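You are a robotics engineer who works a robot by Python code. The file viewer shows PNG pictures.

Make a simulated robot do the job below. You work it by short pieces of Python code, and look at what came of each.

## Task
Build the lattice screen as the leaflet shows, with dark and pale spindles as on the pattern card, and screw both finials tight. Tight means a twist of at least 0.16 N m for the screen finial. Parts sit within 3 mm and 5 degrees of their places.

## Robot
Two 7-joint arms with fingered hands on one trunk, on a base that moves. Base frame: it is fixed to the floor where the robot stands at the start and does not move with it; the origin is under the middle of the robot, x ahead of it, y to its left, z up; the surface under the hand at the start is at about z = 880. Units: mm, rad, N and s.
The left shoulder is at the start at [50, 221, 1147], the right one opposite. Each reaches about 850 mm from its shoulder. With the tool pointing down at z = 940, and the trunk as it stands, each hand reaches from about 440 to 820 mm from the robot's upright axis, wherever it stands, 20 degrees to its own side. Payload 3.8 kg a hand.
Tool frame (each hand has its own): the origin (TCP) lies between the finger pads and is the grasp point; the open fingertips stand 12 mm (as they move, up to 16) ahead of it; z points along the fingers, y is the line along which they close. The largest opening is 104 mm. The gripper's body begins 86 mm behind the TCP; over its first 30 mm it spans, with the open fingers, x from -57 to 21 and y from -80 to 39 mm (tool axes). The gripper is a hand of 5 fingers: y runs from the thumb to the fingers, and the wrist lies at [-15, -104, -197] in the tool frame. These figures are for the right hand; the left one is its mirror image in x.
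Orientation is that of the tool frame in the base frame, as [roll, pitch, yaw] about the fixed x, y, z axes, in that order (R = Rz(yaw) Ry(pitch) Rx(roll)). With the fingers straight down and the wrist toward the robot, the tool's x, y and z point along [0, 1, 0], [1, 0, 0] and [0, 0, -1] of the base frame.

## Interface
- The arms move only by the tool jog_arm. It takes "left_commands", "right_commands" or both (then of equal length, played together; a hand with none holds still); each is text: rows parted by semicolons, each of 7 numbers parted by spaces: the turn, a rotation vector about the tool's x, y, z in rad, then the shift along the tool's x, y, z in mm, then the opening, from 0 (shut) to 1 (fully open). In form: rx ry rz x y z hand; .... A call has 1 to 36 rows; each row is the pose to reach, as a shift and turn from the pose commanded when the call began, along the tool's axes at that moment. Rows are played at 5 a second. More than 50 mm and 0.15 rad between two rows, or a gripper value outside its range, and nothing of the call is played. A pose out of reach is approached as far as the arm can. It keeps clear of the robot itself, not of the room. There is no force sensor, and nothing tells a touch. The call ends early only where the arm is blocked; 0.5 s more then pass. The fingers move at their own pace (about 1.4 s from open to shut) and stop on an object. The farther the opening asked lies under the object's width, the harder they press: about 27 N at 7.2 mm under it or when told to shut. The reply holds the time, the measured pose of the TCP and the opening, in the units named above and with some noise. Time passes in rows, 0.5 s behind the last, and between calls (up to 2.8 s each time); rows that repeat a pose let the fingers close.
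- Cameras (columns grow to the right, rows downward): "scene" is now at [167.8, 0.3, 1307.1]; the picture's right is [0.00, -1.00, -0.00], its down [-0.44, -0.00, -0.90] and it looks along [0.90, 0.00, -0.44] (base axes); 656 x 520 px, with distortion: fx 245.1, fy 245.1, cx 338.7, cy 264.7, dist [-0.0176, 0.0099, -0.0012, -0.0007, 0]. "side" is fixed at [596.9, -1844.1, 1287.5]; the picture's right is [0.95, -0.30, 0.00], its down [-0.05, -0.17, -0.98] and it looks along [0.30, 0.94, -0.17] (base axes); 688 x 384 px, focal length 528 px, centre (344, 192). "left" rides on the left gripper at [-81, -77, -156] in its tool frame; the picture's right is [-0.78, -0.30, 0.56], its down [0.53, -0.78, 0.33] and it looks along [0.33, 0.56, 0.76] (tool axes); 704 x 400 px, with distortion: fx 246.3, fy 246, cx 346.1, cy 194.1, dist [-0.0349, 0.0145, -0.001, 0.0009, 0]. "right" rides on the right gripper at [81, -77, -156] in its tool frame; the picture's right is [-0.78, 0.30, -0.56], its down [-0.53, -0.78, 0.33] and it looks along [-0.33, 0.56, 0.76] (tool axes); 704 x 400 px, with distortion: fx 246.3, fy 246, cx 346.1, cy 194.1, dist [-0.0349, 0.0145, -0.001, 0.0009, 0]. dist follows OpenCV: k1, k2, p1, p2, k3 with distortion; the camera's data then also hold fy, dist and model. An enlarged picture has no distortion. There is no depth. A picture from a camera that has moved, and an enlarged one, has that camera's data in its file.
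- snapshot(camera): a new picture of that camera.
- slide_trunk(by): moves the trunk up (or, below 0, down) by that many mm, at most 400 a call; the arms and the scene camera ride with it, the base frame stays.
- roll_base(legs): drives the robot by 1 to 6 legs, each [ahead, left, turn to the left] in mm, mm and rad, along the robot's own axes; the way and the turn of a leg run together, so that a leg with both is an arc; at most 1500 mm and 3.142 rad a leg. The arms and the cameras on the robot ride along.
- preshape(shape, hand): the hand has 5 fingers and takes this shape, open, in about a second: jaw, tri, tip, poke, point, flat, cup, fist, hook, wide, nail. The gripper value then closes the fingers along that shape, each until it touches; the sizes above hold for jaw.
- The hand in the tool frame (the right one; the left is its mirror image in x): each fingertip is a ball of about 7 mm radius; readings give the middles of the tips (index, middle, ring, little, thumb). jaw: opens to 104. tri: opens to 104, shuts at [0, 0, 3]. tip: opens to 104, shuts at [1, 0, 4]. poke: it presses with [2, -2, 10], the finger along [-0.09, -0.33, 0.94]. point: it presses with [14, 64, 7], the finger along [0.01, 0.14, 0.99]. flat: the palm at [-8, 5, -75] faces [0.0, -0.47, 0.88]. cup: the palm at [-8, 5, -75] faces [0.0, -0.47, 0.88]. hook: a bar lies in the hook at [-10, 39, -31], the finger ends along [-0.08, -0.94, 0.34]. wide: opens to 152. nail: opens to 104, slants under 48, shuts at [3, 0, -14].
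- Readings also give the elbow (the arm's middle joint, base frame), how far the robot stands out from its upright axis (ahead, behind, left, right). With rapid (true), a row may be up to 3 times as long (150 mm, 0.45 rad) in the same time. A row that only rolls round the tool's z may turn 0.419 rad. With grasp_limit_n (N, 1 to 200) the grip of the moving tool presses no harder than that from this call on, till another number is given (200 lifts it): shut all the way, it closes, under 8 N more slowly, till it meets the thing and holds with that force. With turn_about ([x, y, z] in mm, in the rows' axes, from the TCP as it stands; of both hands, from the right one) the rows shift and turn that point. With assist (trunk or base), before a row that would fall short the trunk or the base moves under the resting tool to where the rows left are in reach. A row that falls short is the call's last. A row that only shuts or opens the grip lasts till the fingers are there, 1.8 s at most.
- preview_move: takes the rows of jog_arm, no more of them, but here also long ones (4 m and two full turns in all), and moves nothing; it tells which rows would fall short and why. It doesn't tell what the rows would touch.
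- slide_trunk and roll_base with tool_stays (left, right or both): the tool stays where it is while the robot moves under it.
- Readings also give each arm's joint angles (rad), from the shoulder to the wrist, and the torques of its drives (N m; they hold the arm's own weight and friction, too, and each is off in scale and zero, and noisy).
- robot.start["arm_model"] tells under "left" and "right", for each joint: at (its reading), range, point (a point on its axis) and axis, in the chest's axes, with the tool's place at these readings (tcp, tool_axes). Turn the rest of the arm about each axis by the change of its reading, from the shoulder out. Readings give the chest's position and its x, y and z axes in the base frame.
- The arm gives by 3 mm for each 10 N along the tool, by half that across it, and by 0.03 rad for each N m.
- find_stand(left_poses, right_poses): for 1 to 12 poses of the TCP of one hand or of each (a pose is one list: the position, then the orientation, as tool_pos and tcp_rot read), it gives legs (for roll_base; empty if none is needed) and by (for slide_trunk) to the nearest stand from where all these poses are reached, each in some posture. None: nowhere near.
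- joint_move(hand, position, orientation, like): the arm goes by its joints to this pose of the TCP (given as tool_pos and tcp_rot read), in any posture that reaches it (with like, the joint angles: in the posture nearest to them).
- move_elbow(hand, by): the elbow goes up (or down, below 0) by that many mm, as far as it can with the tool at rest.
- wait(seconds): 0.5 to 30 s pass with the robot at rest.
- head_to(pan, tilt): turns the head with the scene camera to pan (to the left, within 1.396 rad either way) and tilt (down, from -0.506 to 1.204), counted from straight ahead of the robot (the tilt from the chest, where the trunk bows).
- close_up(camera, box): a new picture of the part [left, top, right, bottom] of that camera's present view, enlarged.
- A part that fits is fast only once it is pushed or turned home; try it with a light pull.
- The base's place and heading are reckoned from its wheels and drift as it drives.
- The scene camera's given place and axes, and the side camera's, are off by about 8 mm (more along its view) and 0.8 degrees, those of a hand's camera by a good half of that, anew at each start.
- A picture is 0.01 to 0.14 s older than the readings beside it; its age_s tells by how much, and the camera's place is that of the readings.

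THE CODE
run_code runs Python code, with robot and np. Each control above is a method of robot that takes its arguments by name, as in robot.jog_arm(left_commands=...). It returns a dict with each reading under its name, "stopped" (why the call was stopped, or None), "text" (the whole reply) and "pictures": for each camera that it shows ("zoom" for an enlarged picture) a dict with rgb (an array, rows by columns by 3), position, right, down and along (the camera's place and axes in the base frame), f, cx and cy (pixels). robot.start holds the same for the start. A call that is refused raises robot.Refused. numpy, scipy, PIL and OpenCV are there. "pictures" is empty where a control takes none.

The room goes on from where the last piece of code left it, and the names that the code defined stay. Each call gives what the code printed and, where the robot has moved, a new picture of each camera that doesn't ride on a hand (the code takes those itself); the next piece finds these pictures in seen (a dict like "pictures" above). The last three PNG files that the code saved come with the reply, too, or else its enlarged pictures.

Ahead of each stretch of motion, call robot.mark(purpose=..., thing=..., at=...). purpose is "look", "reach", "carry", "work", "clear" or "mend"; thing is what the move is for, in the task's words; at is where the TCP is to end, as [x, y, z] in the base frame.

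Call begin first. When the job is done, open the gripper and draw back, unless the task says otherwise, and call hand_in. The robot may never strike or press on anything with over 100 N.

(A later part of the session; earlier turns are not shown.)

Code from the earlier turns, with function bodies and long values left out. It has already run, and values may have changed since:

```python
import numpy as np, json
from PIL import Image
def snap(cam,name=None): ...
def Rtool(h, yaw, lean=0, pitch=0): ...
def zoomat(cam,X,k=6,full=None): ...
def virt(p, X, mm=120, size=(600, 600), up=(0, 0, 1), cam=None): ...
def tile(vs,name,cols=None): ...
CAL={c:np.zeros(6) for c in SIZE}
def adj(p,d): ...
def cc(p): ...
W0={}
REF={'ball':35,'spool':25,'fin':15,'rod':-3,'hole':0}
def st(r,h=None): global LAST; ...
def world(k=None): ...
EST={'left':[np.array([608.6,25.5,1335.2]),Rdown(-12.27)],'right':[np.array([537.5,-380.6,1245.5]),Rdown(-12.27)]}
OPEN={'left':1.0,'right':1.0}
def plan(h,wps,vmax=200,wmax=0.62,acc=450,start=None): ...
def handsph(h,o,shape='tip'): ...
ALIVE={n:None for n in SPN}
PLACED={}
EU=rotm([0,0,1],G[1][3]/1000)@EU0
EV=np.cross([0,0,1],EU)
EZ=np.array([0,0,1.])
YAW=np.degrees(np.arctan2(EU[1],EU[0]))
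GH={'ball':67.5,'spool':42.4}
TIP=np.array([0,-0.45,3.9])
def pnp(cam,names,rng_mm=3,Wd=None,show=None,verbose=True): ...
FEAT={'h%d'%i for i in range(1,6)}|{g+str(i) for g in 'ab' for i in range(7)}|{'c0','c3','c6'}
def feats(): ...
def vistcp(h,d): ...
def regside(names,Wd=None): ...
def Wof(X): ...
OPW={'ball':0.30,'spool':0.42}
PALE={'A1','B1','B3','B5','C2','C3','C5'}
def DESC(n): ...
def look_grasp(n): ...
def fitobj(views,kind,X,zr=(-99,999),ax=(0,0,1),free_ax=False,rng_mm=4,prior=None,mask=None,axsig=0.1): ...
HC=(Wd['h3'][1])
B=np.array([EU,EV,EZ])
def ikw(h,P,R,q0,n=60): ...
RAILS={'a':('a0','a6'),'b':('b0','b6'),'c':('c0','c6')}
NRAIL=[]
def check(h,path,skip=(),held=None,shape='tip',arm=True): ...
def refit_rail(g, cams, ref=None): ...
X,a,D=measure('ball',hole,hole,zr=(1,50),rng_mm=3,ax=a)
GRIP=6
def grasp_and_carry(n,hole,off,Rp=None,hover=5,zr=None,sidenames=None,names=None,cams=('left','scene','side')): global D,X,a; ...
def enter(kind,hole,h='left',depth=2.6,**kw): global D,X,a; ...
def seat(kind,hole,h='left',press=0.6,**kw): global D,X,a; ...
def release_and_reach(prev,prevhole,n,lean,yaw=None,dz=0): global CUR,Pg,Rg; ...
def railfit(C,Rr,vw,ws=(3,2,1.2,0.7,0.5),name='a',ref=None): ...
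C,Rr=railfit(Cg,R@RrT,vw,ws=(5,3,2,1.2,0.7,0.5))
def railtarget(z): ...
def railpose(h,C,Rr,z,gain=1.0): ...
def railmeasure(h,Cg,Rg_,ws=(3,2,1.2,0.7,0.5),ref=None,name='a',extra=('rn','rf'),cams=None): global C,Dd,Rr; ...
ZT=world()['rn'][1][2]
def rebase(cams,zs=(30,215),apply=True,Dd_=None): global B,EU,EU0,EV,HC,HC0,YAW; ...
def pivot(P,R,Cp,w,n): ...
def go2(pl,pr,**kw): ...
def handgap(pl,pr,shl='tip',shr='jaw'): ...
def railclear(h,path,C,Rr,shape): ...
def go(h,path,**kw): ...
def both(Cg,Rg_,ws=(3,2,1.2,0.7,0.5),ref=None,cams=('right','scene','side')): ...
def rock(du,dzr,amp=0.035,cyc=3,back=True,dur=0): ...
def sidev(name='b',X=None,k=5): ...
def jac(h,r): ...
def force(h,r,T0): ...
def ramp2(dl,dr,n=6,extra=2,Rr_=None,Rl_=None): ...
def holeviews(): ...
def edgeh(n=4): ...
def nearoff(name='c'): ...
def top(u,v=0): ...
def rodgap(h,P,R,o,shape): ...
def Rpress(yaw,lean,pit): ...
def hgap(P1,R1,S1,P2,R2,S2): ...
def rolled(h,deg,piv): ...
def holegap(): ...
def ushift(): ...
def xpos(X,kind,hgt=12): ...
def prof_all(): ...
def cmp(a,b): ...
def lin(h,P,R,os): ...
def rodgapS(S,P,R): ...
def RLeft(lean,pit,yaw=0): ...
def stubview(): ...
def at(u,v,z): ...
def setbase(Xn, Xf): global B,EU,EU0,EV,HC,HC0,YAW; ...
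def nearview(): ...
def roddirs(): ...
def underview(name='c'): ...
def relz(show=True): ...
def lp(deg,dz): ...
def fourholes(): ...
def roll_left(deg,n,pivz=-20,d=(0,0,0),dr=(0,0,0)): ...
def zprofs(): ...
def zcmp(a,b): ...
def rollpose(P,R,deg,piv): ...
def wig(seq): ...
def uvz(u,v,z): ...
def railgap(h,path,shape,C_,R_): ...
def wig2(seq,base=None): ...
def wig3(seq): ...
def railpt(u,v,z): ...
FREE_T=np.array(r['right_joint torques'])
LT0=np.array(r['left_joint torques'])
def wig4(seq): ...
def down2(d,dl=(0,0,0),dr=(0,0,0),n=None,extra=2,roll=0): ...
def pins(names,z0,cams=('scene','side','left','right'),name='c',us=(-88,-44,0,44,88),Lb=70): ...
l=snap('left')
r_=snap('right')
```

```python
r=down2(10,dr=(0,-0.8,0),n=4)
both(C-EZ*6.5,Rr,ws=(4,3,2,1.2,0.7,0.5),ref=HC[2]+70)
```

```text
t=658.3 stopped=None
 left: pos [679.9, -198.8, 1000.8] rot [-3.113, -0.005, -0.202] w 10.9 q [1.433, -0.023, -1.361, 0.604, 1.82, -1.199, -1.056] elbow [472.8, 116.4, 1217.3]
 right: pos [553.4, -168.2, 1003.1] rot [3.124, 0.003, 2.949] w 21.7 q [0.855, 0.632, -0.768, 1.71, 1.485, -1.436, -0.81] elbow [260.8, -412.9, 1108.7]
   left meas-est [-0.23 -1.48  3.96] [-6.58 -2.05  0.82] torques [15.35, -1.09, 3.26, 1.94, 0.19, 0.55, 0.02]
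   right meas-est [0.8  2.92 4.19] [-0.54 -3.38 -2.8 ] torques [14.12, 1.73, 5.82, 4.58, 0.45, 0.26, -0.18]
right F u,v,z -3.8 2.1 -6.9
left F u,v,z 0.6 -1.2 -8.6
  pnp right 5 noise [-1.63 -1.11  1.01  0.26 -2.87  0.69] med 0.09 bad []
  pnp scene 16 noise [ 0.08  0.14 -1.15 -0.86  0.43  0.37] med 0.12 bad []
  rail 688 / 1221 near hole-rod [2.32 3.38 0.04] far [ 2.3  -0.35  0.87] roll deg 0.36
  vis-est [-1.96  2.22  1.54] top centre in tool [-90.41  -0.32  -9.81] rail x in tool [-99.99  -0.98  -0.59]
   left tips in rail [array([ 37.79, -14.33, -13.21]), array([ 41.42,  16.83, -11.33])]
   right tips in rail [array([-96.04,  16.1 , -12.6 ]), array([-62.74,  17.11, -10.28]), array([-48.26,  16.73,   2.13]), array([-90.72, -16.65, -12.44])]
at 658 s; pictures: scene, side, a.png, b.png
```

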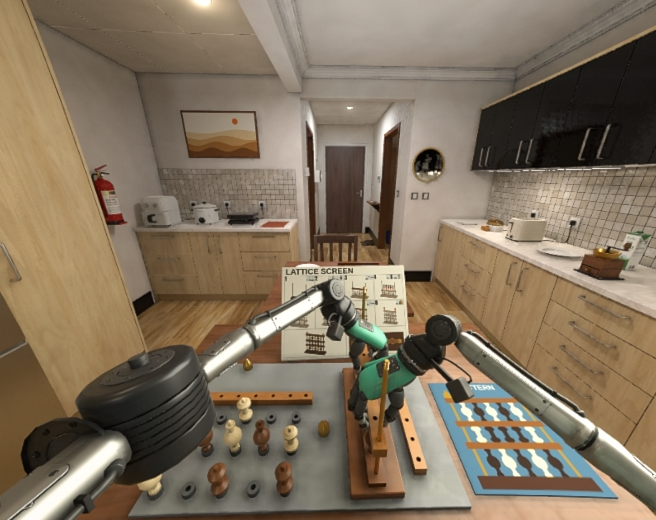

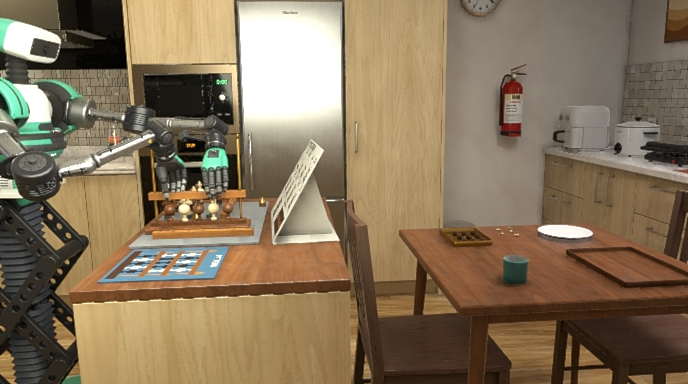

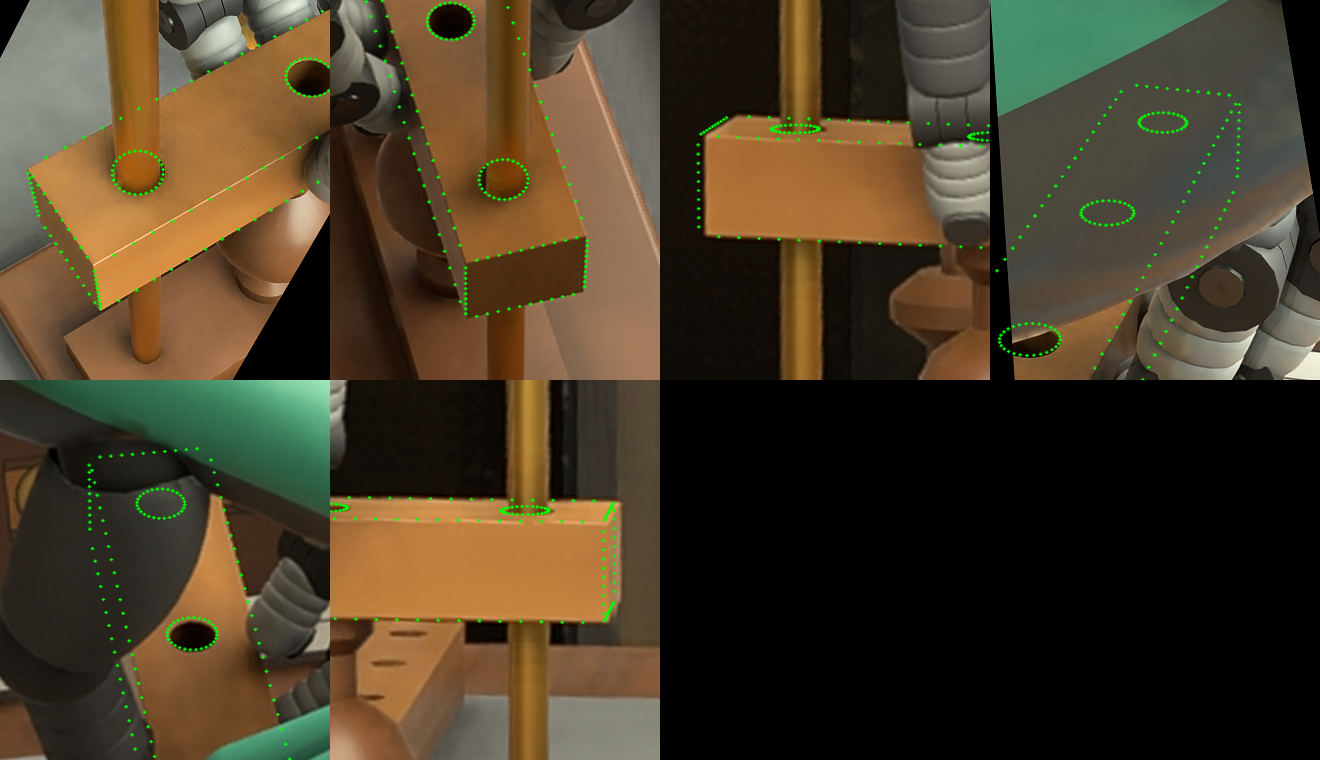

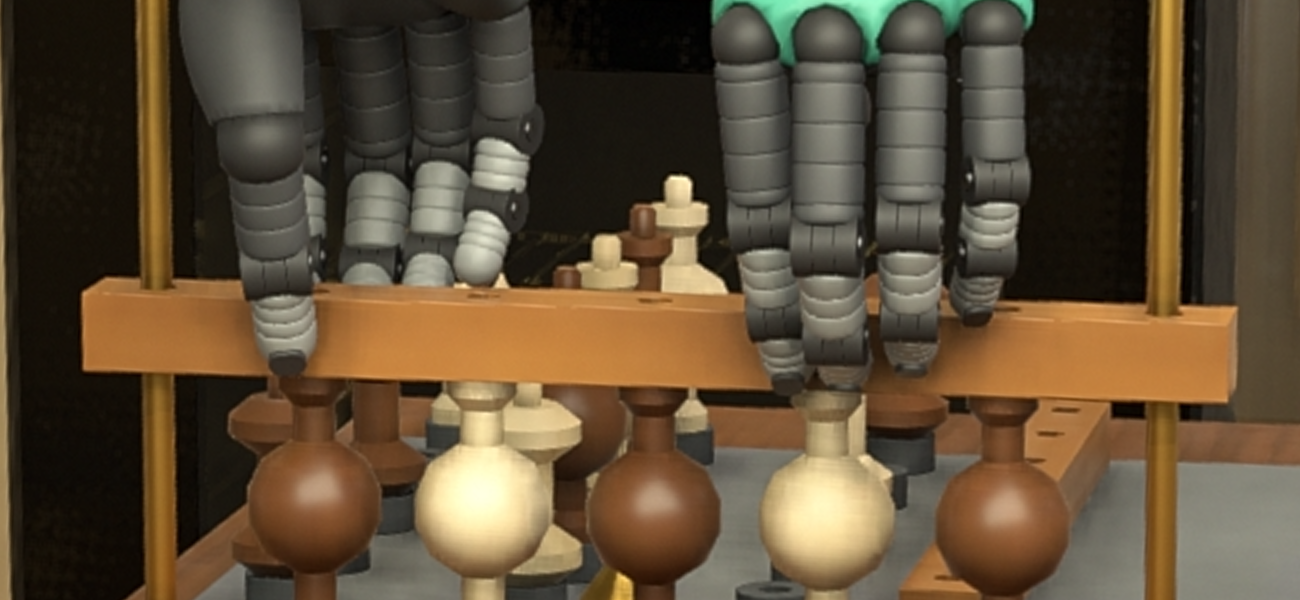

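```python
print(GH,OPW,GRIP,PALE,ALIVE,RAILS,NRAIL,FEAT)
for n,(k,X) in world().items(): print(n,k,X,B@(X-HC))
```

```text
{'ball': 67.0, 'spool': 42.4} {'ball': 0.3, 'spool': 0.42} 6 {'B1', 'C2', 'B5', 'A1', 'C5', 'B3', 'C3'} {'A1': None, 'A3': None, 'A5': None, 'B1': None, 'B2': None, 'B3': None, 'B4': None, 'B5': None, 'C1': None, 'C3': None} {'a': ('a0', 'a6'), 'c': ('c0', 'c6')} [] {'kC4', 'c3', 'a4', 'a2', 'c6', 'kC5', 'a1', 'kA4', 'c0', 'kA2', 'a5', 'a3', 'kC2', 'a0', 'a6'}
A1 ball [589.75 236.49 900.26] [-125.72  407.99  -19.31]
A2 ball [577.4  178.84 900.32] [-127.08  349.05  -19.25]
A3 spool [565.2  121.16 900.43] [-128.31  290.1   -19.15]
A4 ball [552.76  63.55 900.31] [-129.78  231.19  -19.26]
A5 spool [540.44   5.78 900.39] [-131.1   172.13  -19.19]
B1 ball [658.22 221.84 900.35] [-55.71 406.37 -19.23]
B2 ball [646.03 164.24 900.36] [-56.94 347.51 -19.22]
B3 ball [633.37 106.44 900.38] [-58.59 288.36 -19.19]
B4 ball [621.23  48.8  900.36] [-59.76 229.47 -19.22]
B5 spool [608.92  -8.89 900.44] [-61.08 170.5  -19.13]
C1 spool [727.   207.21 900.45] [ 14.6  404.84 -19.12]
C2 ball [714.26 149.45 900.39] [ 12.86 345.72 -19.19]
C3 spool [702.22  91.89 900.46] [ 11.77 286.92 -19.12]
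C4 ball [689.95  34.16 900.39] [ 10.49 227.92 -19.18]
C5 ball [677.13 -23.62 900.37] [  8.67 168.75 -19.21]
h1 hole [ 550.57 -171.35  919.58] [-88.09   0.     0.  ]
h2 hole [ 593.85 -179.59  919.57] [-44.04  -0.01  -0.01]
h3 hole [ 637.07 -187.78  919.58] [-0.05  0.    0.  ]
h4 hole [ 680.37 -195.99  919.58] [44.03  0.01  0.01]
h5 hole [ 723.72 -204.25  919.57] [88.15 -0.01 -0.  ]
rn rod [ 511.09 -163.75 1182.18] [-128.3    0.1  262.6]
rf rod [ 762.63 -211.33 1182.18] [127.7   0.3 262.6]
fA fin [633.53 -82.61 889.67] [-23.15 102.67 -29.9 ]
fB fin [878.79 107.06 889.7 ] [182.41 334.77 -29.87]
a0 hole [ 521.45 -255.38  909.59] [-101.02  -87.98   -9.99]
a1 hole [ 560.6  -263.71  909.58] [-61.   -88.86  -9.99]
a2 hole [ 603.66 -272.83  909.6 ] [-17.   -89.78  -9.97]
a3 hole [ 646.77 -281.99  909.61] [ 27.06 -90.74  -9.96]
a4 hole [ 689.86 -291.16  909.6 ] [ 71.1  -91.71  -9.97]
a5 hole [ 732.95 -300.37  909.61] [115.16 -92.72  -9.97]
a6 hole [ 772.14 -308.71  909.61] [155.22 -93.6   -9.96]
b0 hole [ 479.75 -297.85  909.6 ] [-134.06 -137.49   -9.97]
b1 hole [ 518.85 -306.7   909.6 ] [ -94.   -138.89   -9.98]
b2 hole [ 561.84 -316.42  909.6 ] [ -49.95 -140.41   -9.98]
b3 hole [ 604.79 -326.07  909.6 ] [  -5.95 -141.89   -9.97]
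b4 hole [ 647.78 -335.79  909.6 ] [  38.1  -143.4    -9.98]
b5 hole [ 690.78 -345.44  909.61] [  82.14 -144.86   -9.97]
b6 hole [ 729.81 -354.33  909.61] [ 122.14 -146.31   -9.96]
c0 hole [724.04 -52.22 909.61] [ 60.09 149.42  -9.97]
c3 hole [750.9   72.98 909.6 ] [ 63.12 277.43  -9.97]
c6 hole [777.66 198.08 909.6 ] [ 66.07 405.32  -9.97]
kC4 hole [689.95  34.16 900.39] [ 10.49 227.92 -19.18]
kC2 hole [714.26 149.45 900.39] [ 12.86 345.72 -19.19]
kA4 hole [552.76  63.55 900.31] [-129.78  231.19  -19.26]
kC5 hole [677.13 -23.62 900.37] [  8.67 168.75 -19.21]
kA2 hole [577.4  178.84 900.32] [-127.08  349.05  -19.25]
at 658 s; pictures: none, as the robot has not moved
```

```python
setbase(C-Rr[:,0]*128-EV*0.7, C+Rr[:,0]*128+EV*0.4)
Rl=np.array([EU,-EV,-EZ]).T;Rp=np.array([-EU,EV,-EZ]).T;NRAIL[:]=[90]
Pl,Rl_=EST['left'];Pr,Rr_=EST['right'];OPEN['left']=OPEN['right']=0.38
prel=[(Pl+EZ*2,Rl_,0.2),(Pl+EZ*3,Rl_,0.34),(Pl+EZ*3,Rl_,0.38)];prer=[(Pr+EZ*2,Rr_,0.26),(Pr+EZ*3,Rr_,0.36),(Pr+EZ*3,Rr_,0.38)]
pl=plan('left',[dict(P=Pl+EZ*48,v=110,r=12),dict(P=uvz(-10,110,1065),R=Rtool('left',YAW-90,18),o=0.6)],start=(Pl+EZ*3,Rl_))
pr=plan('right',[dict(P=Pr+EZ*48,v=110,r=12),dict(P=uvz(-45,-125,1122),R=Rp,o=0.42)],start=(Pr+EZ*3,Rr_))
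c1=check('left',pl[1:],shape='jaw');c2=check('right',pr[1:],shape='jaw');c3=handgap(pl,pr,'jaw','jaw')
print([railgap('left',[p],'jaw',C,Rr)[0] for p in pl],[railgap('right',[p],'jaw',C,Rr)[0] for p in pr])
```

```text
HC [ 639.55 -186.99  919.58] YAW -11.345076251979645
  clear [('C2', (12.7, 0, 10)), ('C4', (19.9, 0, 30)), ('rf', (24.9, 0, 62)), ('A4', (34.4, 0, 10))] joint margin 0.38 ikerr 0.0 rows 7
  boxes {'set rail 0': (14.7, 0, 10)}
  clear [('rn', (13.2, 0, 51)), ('A2', (13.6, 0, 0)), ('C5', (17.9, 0, 30))] joint margin 0.47 ikerr 0.0 rows 7
  boxes {'set rail 0': (16.0, 0, 0)}
  hand gap (14.9, 3, (np.int64(9), np.int64(47)))
[5.0, 14.0, 25.0, 30.1, 41.0, 56.3, 66.9, 70.9] [5.1, 15.4, 33.9, 53.9, 81.7, 99, 99, 99]
at 658 s; pictures: none, as the robot has not moved
```

```python
robot.mark(purpose='clear',thing='first rail',at=[float(x) for x in pl[-1][0]])
r=go2(prel+pl,prer+pr)
robot.mark(purpose='reach',thing=DESC('B5'),at=[float(x) for x in world()['B5'][1]+[0,0,42]])
r=robot.preshape(shape='tip',hand='left');st(r);OPEN['left']=1.0
railmeasure('right',C,Rr,ws=(2,1.2,0.7,0.5),ref=HC[2]+70,extra=(),cams=['right','left','scene','side'])
z=zoomat('side',C-EZ*30,k=5);tile([virt(z,C-EZ*30,150,(1300,600),cam=cc(z))],'b')
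```

```text
t=661.6 stopped=None
 left: pos [651.6, -79.6, 1064.7] rot [3.134, -0.32, -0.195] w 61.0 q [1.454, 0.693, -1.4, 1.651, 1.63, -0.953, -0.764] elbow [468.6, 321.2, 1234.1]
 right: pos [570.5, -299.7, 1124.0] rot [3.141, 0.001, 2.938] w 42.6 q [1.096, 0.726, -0.613, 1.47, 1.669, -1.747, -0.949] elbow [272.7, -441.8, 1174.8]
   left meas-est [ 0.22 -2.43 -0.3 ] [-8.22 -4.32  0.64] torques [16.03, -0.29, 9.05, 1.17, 0.36, 0.8, -0.03]
   right meas-est [-0.34  1.    2.  ] [ 0.38 -1.1  -5.58] torques [18.94, 2.7, 8.26, 3.72, 0.5, 0.37, -0.3]
t=662.5 stopped=None
 left: pos [651.7, -79.8, 1064.7] rot [3.136, -0.318, -0.195] w 101.6 q [1.454, 0.691, -1.4, 1.649, 1.632, -0.955, -0.764] elbow [468.6, 321.2, 1234.1]
 right: pos [570.6, -299.3, 1123.7] rot [3.141, 0.001, 2.938] w 42.6 q [1.096, 0.726, -0.614, 1.471, 1.667, -1.747, -0.949] elbow [272.7, -441.8, 1174.8]
  pnp right 9 noise [-1.78 -0.92  0.22  0.39 -3.84  0.64] med 0.06 bad []
  pnp left 3 noise [ 0.42 -1.34 -0.12  2.12  0.66 -1.08] med 0.08 bad []
  pnp scene 25 noise [-0.12  0.57 -1.4  -0.22  0.85  0.19] med 0.13 bad []
  rail 1609 / 2303 near hole-rod [0.13 0.63 0.13] far [ 0.13 -0.32  0.51] roll deg 0.4
  vis-est [-1.73  0.99 -0.36] top centre in tool [-46.66 124.78 111.53] rail x in tool [-100.      0.04   -0.49]
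at 662 s; pictures: scene, side, a.png, b.png
```

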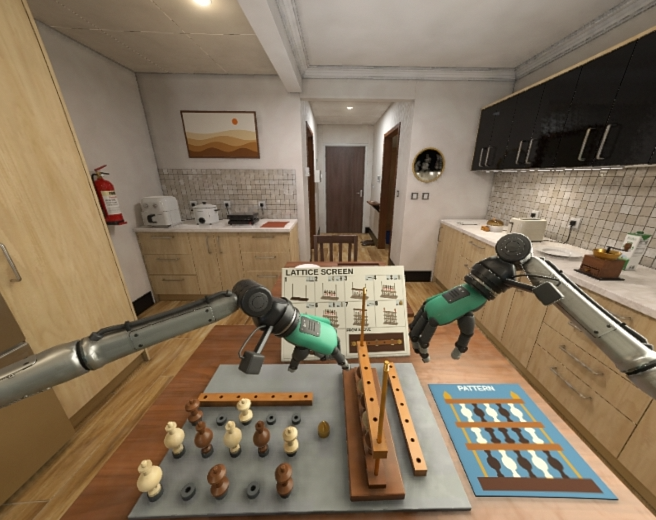

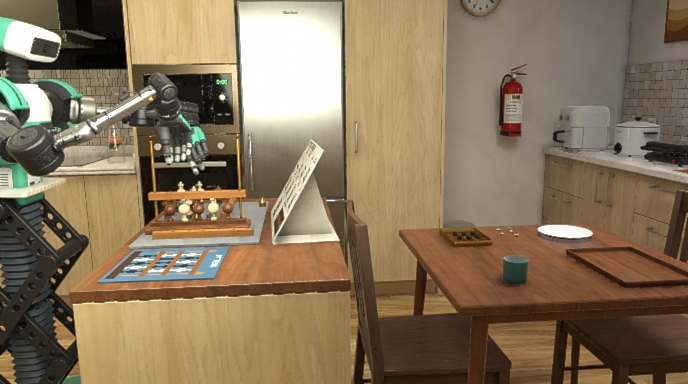

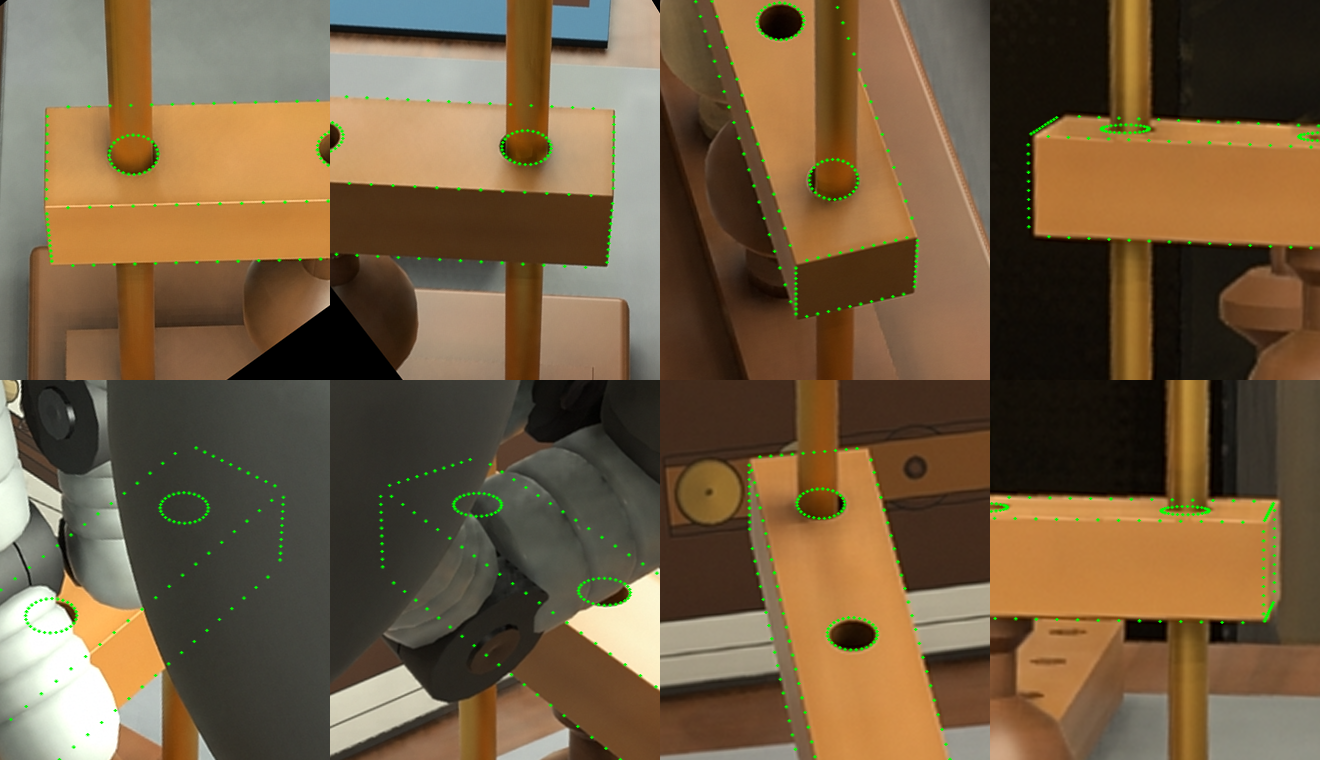

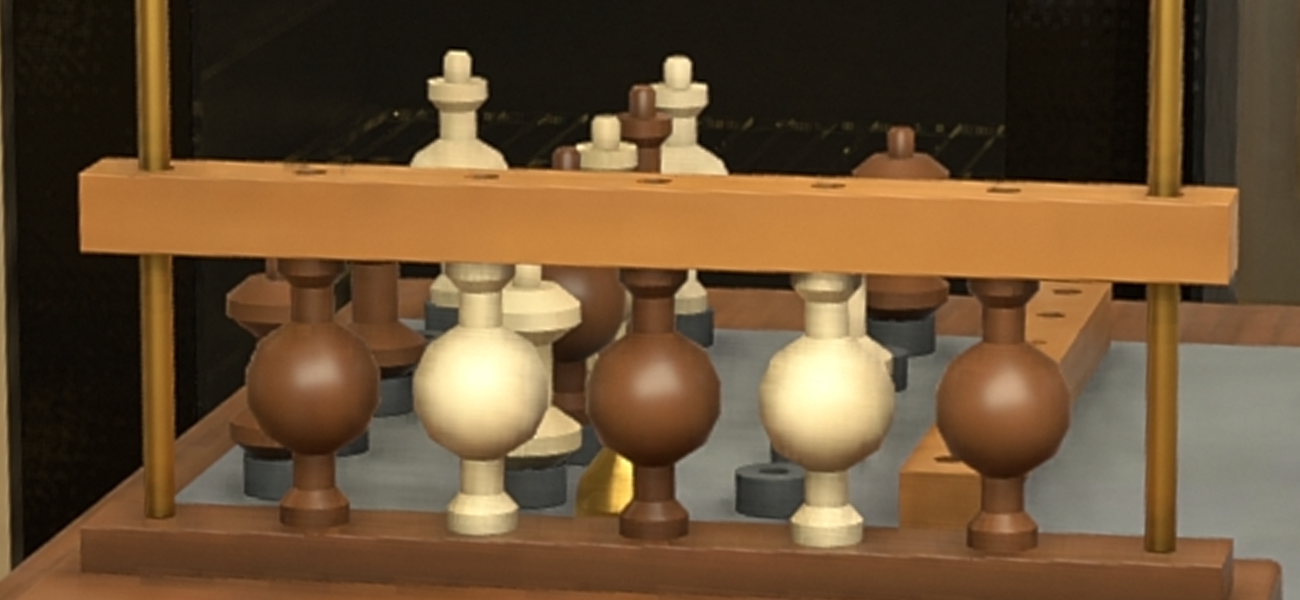

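```python
for i,u in enumerate((-88,-44,0,44,88)):
    W0['p%d'%(i+1)]=('hole',Wof(C+Rr@[u,0,0]));FEAT.add('p%d'%(i+1))
print([B@(world()['p%d'%i][1]-HC) for i in(1,5)])
print(regside(['p1','p2','p3','p4','p5']))
for cam in('scene','left','right'):
    d,O=pnp(cam,feats()+(list(ALIVE) if cam!='right' else []),show='a' if cam=='left' else None);print([o['name'] for o in O])
Wd=world()
for i,lean in((5,33),(5,30),(4,20),(4,10),(3,10),(3,0),(2,0),(1,0)):
    R=Rtool('left',YAW-90,lean);P=Wd['p%d'%i][1]+[0,0,42.4]-R@TIP
    S=handsph('left',0.42,'tip');q=S[:,:3]@R.T+P;g=[]
    for n in('rn','rf'):
        X_=Wd[n][1];g.append(round(float((np.hypot(np.linalg.norm((q-X_)[:,:2],axis=1),np.maximum(q[:,2]-ZT,0))-S[:,3]-4).min()),1))
    print(i,lean,g,ikw('left',P,R,np.array(LAST['left_joint angles']))[:3])
print(TIP)
```

```text
[array([-88.2 ,   0.48,  90.19]), array([87.8 , -0.04, 90.45])]
  side ['p1', 'p2', 'p3', 'p4', 'p5'] [-0.08 -0.65 -0.02] spread mm [2.45 4.27 0.68]
[ 0.85 -0.68 -0.08 -1.79 -4.84  8.69]
  pnp scene 30 noise [-0.19  0.21 -1.25 -0.73  0.86 -0.02] med 0.13 bad []
['a0', 'a1', 'a2', 'a3', 'a4', 'a5', 'a6', 'c0', 'c3', 'c6', 'kA2', 'kA4', 'kC2', 'kC4', 'kC5', 'p1', 'p2', 'p3', 'p4', 'p5', 'A1', 'A3', 'A5', 'B1', 'B2', 'B3', 'B4', 'B5', 'C1', 'C3']
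  pnp left 9 noise [ 0.58 -1.68 -0.3   1.75  0.18 -0.25] med 0.09 bad []
['c0', 'kC4', 'kC5', 'p1', 'p2', 'p3', 'A5', 'B4', 'B5']
  pnp right 11 noise [-1.59 -1.02  0.11  0.22 -4.17  0.72] med 0.07 bad []
['a0', 'a1', 'a2', 'a3', 'c0', 'c3', 'c6', 'kC4', 'kC5', 'p1', 'p2']
5 33 [64.6, 11.3] (array([ 1.31,  0.25, -1.22,  1.22,  1.24, -0.88, -0.87]), 0.0, 0.65)
5 30 [67.4, 8.5] (array([ 1.33,  0.22, -1.21,  1.16,  1.29, -0.92, -0.9 ]), 0.0, 0.62)
4 20 [56.7, 43.3] (array([ 1.34,  0.25, -1.21,  1.24,  1.39, -1.05, -0.8 ]), 0.0, 0.65)
4 10 [71.0, 35.1] (array([ 1.37,  0.15, -1.17,  1.01,  1.53, -1.18, -0.88]), 0.0, 0.55)
3 10 [54.9, 79.0] (array([ 1.34,  0.28, -1.21,  1.29,  1.5 , -1.15, -0.7 ]), 0.0, 0.68)
3 0 [69.1, 67.2] (array([ 1.36,  0.18, -1.18,  1.07,  1.63, -1.27, -0.77]), 0.0, 0.58)
2 0 [57.4, 111.0] (array([ 1.33,  0.29, -1.21,  1.34,  1.61, -1.23, -0.61]), 0.0, 0.7)
1 0 [13.6, 154.8] (array([ 1.32,  0.38, -1.24,  1.56,  1.58, -1.2 , -0.47]), 0.0, 0.78)
[ 0.   -0.45  3.9 ]
at 662 s; pictures: a.png
```

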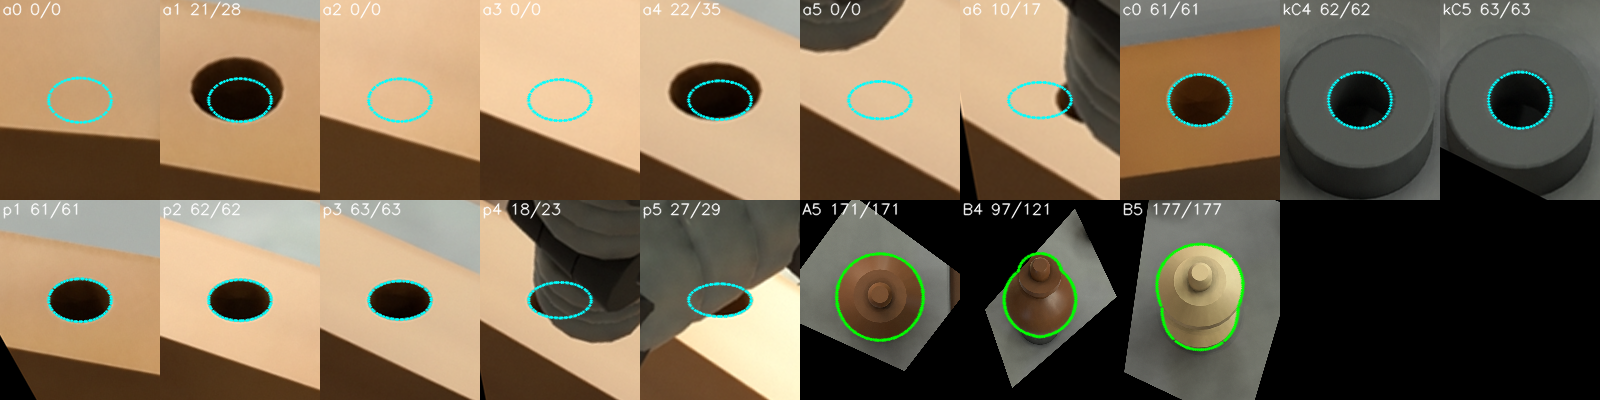

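```python
for i,u in enumerate((-88,-44,0,44,88)):
    W0['hb%d'%(i+1)]=('ball',Wof(np.r_[(C+Rr@[u,0,-20])[:2],HC[2]]))
SN=['hb%d'%i for i in range(1,6)];print(regside(SN))
d,_=pnp('left',feats()+list(ALIVE));EST['left'][0]=vistcp('left',d)[0]
n='B5';Rg=Rtool('left',YAW-90,32);Pg=world()[n][1]+[0,0,GH['spool']]-Rg@TIP;CUR=n
path=plan('left',[dict(P=np.r_[Pg[:2],1020],R=Rg,o=OPW['spool'],r=35),dict(P=Pg,v=85)]);c=check('left',path)
if c>1.5:
    go('left',path+[path[-1]]);off=look_grasp(n)
```

```text
side ['hb4', 'hb5'] [-0.58 -0.55 -0.12] spread mm [0.13 0.08 0.05]
[ 0.85 -0.68 -0.08 -2.29 -4.74  8.59]
  pnp left 9 noise [ 0.58 -1.68 -0.3   1.75  0.18 -0.25] med 0.09 bad []
  clear [('B5', (5.9, 8, 10)), ('B4', (6.2, 8, 10))] joint margin 0.44 ikerr 0.0 rows 9
t=664.8 stopped=None
 left: pos [608.6, -9.7, 945.4] rot [3.135, -0.556, -0.192] w 44.3 q [1.208, 1.018, -1.548, 2.009, 1.126, -0.548, -0.648] elbow [409.2, 404.3, 1196.4]
  rows 10 meas-est [ 1.79 -0.77 -0.75] [-5.    3.54  2.52] tips [0.0, 29.1, 4.4] [0.0, -30.0, 3.1]
  pnp left 8 noise [-0.47 -1.25 -0.95 -0.67 -1.33 -0.42] med 0.11 bad []
  grasp: vis-est [-0.14 -0.39  0.17] tips mid - grip point u,v,z [-0.14 -0.42  0.3 ]
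at 665 s; pictures: scene, side, a.png
```

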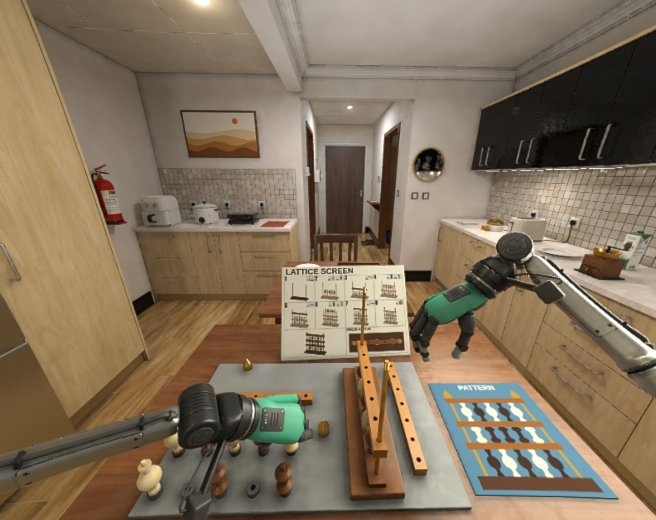

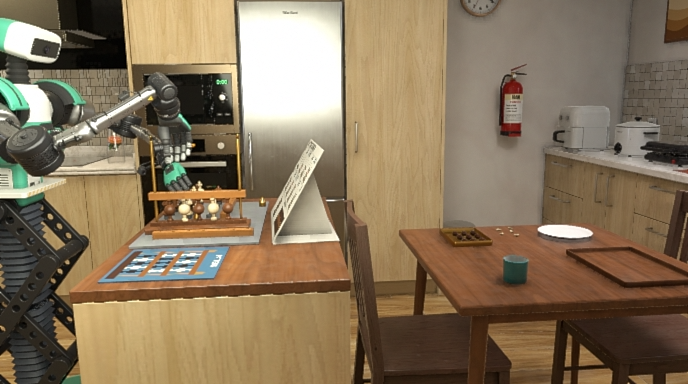

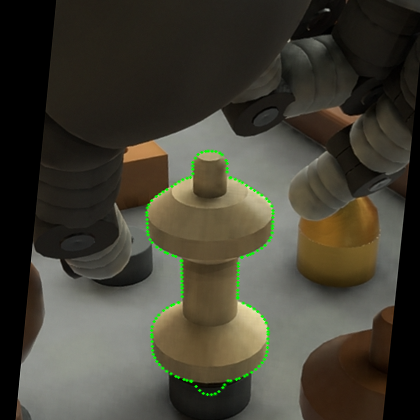

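```python
hole=world()['p5'][1]
def NM(i): return [f for f in feats() if not(f[0] in 'pq' and f[0]==i[0] and int(f[1])>=int(i[1]))]
ok=grasp_and_carry('B5',hole,off,sidenames=SN,names=NM('p5'))
```

```text
clear [('rf', (9.3, 9, 39)), ('C4', (15.6, 12, 69)), ('B4', (23.7, 0, 13)), ('A5', (36.5, 0, 13)), ('C2', (38.2, 12, 68))] joint margin 0.46 ikerr 0.0 rows 13
t=669.1 stopped=None
 left: pos [726.0, -205.4, 1070.1] rot [3.137, -0.556, -0.193] w 27.1 q [1.496, 0.272, -1.45, 1.196, 1.466, -0.784, -0.84] elbow [488.1, 197.9, 1235.4]
  rows 15 meas-est [ 2.49 -1.06  0.19] [-3.34  3.21  2.58] tips [-1.0, 19.8, 4.1] [-0.2, -20.7, 2.7]
  pnp left 9 noise [-0.4  -0.77 -0.21 -0.83  0.42  1.48] med 0.03 bad []
  pnp scene 19 noise [-0.17  0.08 -1.16 -0.95  0.84 -0.02] med 0.1 bad []
  side ['hb2', 'hb4'] [-0.46 -0.49 -0.11] spread mm [0.25 0.   0.05]
  fit2 206 / 229 tilt u,v deg [ 1.07 -1.49] tip-hole u,v,z [0.07 1.77 6.18]
  fit3 270 / 343 tilt u,v deg [ 0.93 -1.44] tip-hole u,v,z [0.3  1.69 6.02]
  vis-est [0.61 0.19 0.53]
at 669 s; pictures: scene, side, a.png
```

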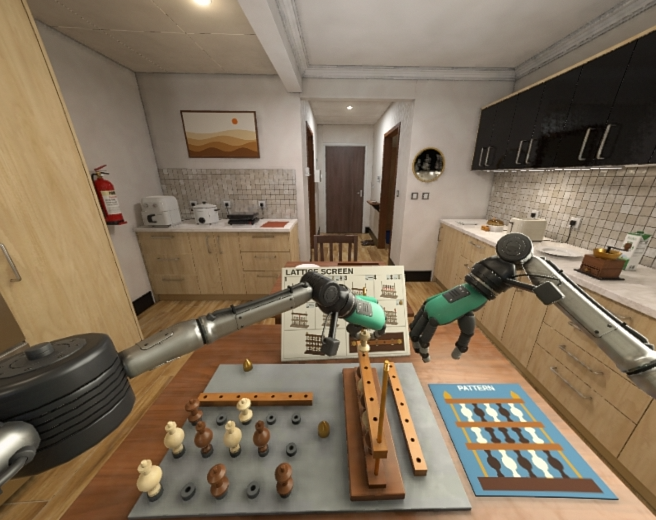

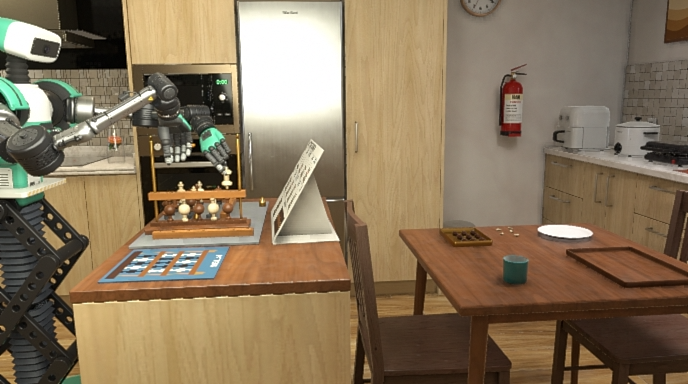

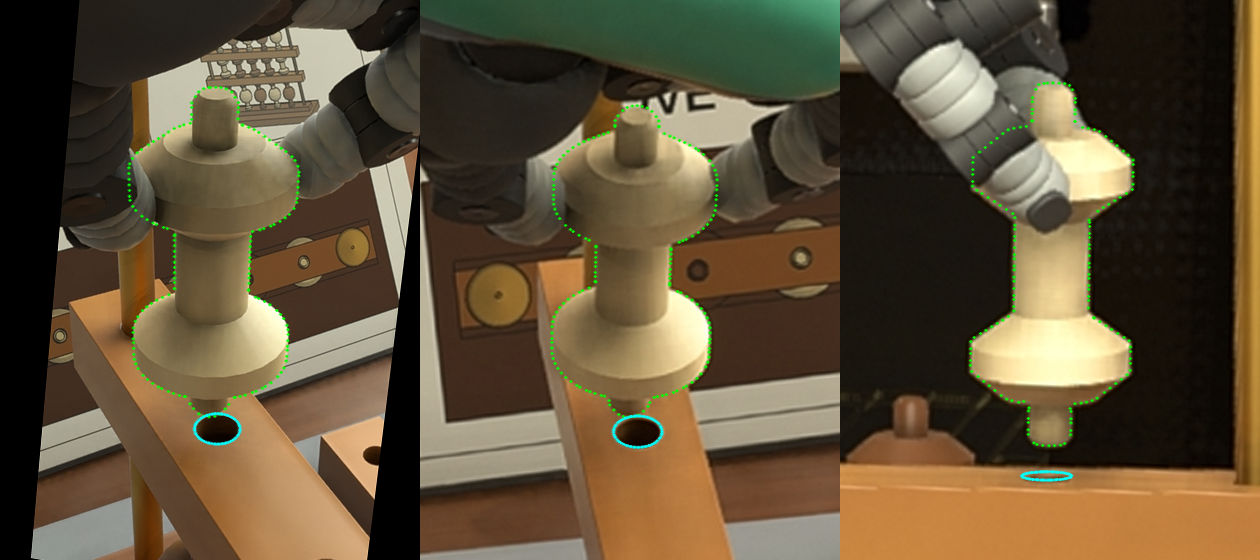

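```python
kw=dict(sidenames=SN,names=NM('p5'))
ok=enter('spool',hole,**kw)
if ok: ok=seat('spool',hole,**kw)
```

```text
t=670.2 stopped=None
 left: pos [724.1, -205.4, 1062.8] rot [3.137, -0.556, -0.193] w 27.1 q [1.484, 0.269, -1.456, 1.194, 1.456, -0.771, -0.838] elbow [488.3, 198.8, 1230.7]
  rows 4 meas-est [1.22 0.54 1.51] [-3.34  3.21  2.58] tips [-1.0, 19.8, 4.1] [-0.2, -20.7, 2.7]
  pnp left 9 noise [-1.57 -2.16 -1.04 -1.47 -0.85  0.69] med 0.04 bad []
  pnp scene 19 noise [-0.32  0.13 -1.3  -0.69  0.95 -0.11] med 0.11 bad []
  side ['hb2', 'hb4', 'hb5'] [-0.52 -0.51 -0.1 ] spread mm [0.34 0.14 0.08]
  fit2 185 / 205 tilt u,v deg [ 0.94 -1.44] tip-hole u,v,z [-0.26 -0.09 -0.46]
  fit3 233 / 305 tilt u,v deg [ 0.93 -1.43] tip-hole u,v,z [-0.33 -0.07 -0.45]
  entered False
at 670 s; pictures: scene, side, b.png
```

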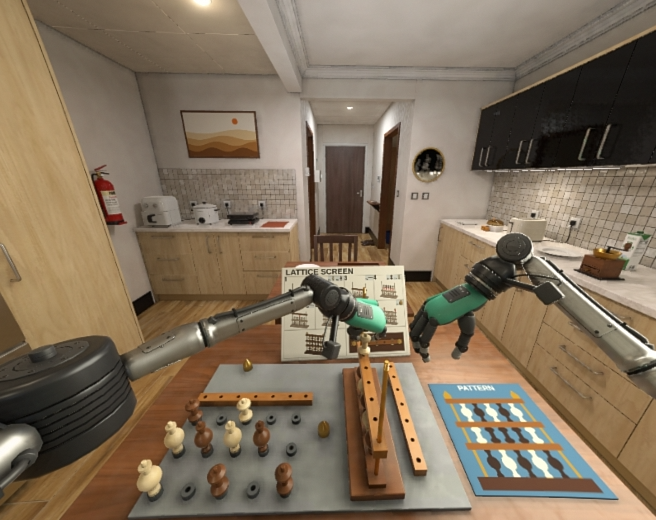

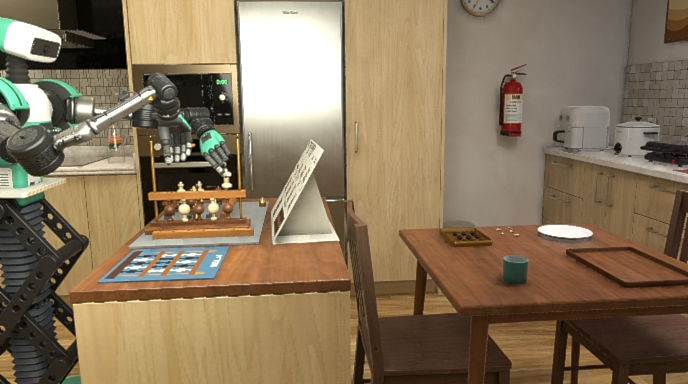

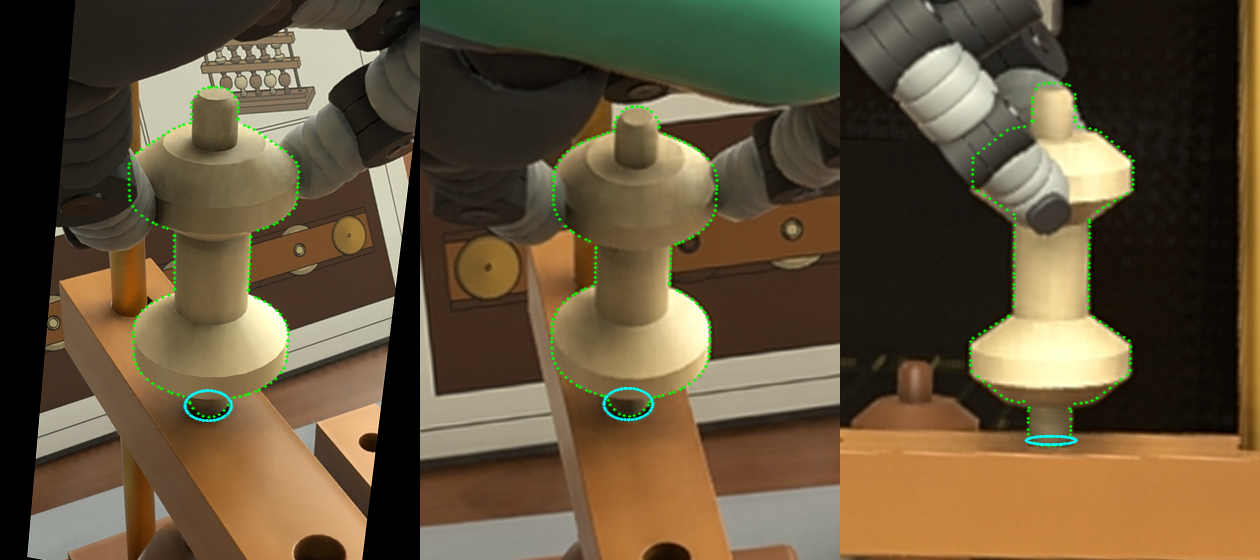

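```python
ok=seat('spool',hole,**kw)
```

```text
t=671.1 stopped=None
 left: pos [723.7, -203.1, 1054.7] rot [3.136, -0.557, -0.193] w 27.1 q [1.468, 0.281, -1.459, 1.21, 1.443, -0.759, -0.833] elbow [486.4, 204.4, 1226.9]
  rows 3 meas-est [1.   1.7  2.16] [-4.36  2.4   2.05] tips [-0.3, 19.5, 4.0] [-0.2, -20.7, 2.7]
  pnp left 9 noise [-0.28 -1.73  0.2   0.2   0.25  1.81] med 0.05 bad []
  pnp scene 19 noise [-0.51  0.06 -1.16 -0.83  1.26 -0.16] med 0.11 bad [('p1', 0.5), ('p4', 0.5)]
  side ['hb4'] [-0.64 -0.49 -0.14] spread mm [0. 0. 0.]
  fit2 177 / 203 tilt u,v deg [-0.29 -0.92] tip-hole u,v,z [-0.46  1.25 -9.2 ]
  fit3 211 / 286 tilt u,v deg [-0.55 -0.8 ] tip-hole u,v,z [-0.51  1.26 -9.13]
  seated False
at 671 s; pictures: scene, side, c.png
```

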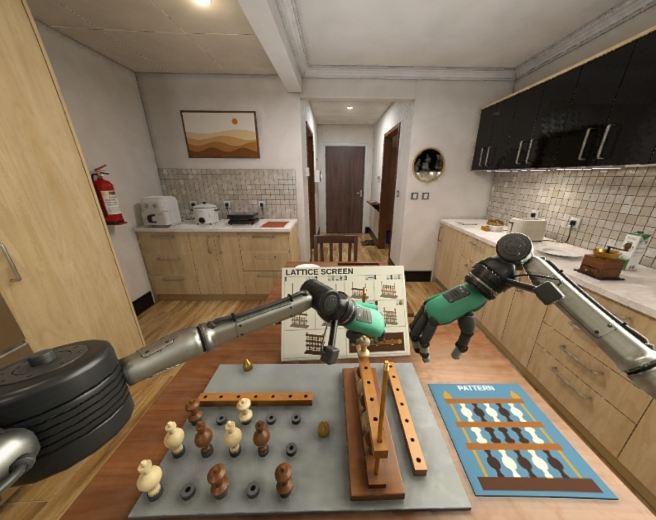

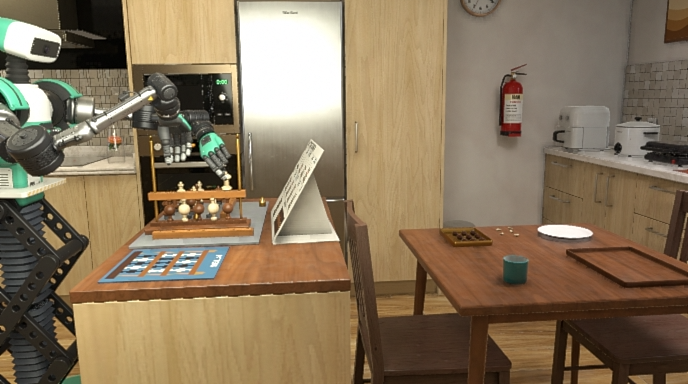

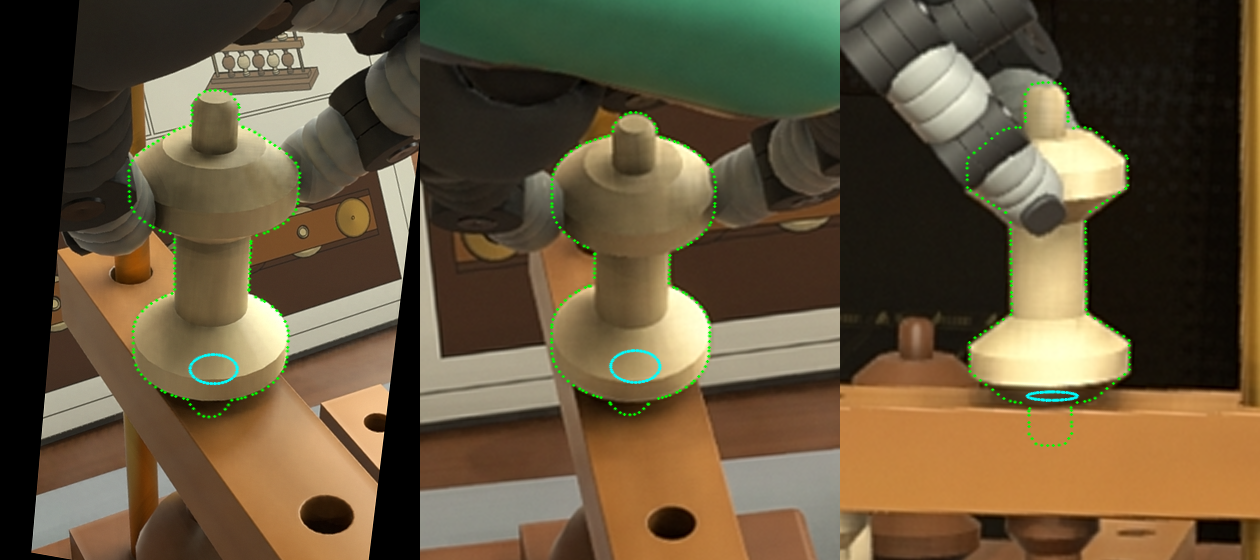

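```python
def done_hole(prev,hn):
    FEAT.discard(hn);W0['k'+prev]=('hole',W0[prev][1].copy());FEAT.add('k'+prev)
def refit_row(g,cams=('scene',)):
    refit_rail(g,cams,ref=[f for f in feats() if f[0]!=g]+list(ALIVE))
def seated(hole):
    d=X-9*a-hole;ok=d[2]<-7.9 and np.hypot(*d[:2])<1.9 and a[2]>np.cos(np.radians(4));print('  seated',ok);return ok
done_hole('B5','p5')
off=release_and_reach('B5',hole,'C1',12)
refit_row('p')
```

```text
clear [('C1', (5.9, 18, 10)), ('B5', (6.0, 0, 10)), ('rf', (10.8, 3, 39))] joint margin 0.61 ikerr 0.0 rows 19
t=672.6 stopped=None
 left: pos [724.0, -202.6, 1053.5] rot [3.137, -0.556, -0.193] w 43.5 q [1.466, 0.281, -1.461, 1.208, 1.443, -0.759, -0.834] elbow [486.6, 203.0, 1226.0]
  rows 1 meas-est [ 1.62  1.52 -0.28] [-3.34  3.21  2.58] tips [-0.3, 29.2, 4.2] [0.3, -28.8, 2.8]
t=677.0 stopped=None
 left: pos [727.4, 207.5, 945.5] rot [3.134, -0.212, -0.196] w 44.0 q [1.162, 1.004, -1.26, 1.173, 2.047, -1.178, -1.665] elbow [407.8, 403.6, 1200.0]
  rows 19 meas-est [ 1.28  0.57 -1.17] [-7.78 -1.06  0.42] tips [-0.3, 29.2, 4.2] [0.3, -28.8, 2.8]
  pnp left 14 noise [ 1.41 -0.63 -1.71  0.35 -1.38 -1.3 ] med 0.2 bad []
  grasp: vis-est [-0.7  -0.06 -1.45] tips mid - grip point u,v,z [-0.76 -0.87 -1.06]
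  pnp scene 24 noise [-0.14  0.55 -1.38 -0.09  0.76  0.16] med 0.11 bad []
rail p 4 [-0.35 -0.05  5.58] 0.04810410933350795
at 677 s; pictures: scene, side, a.png
```

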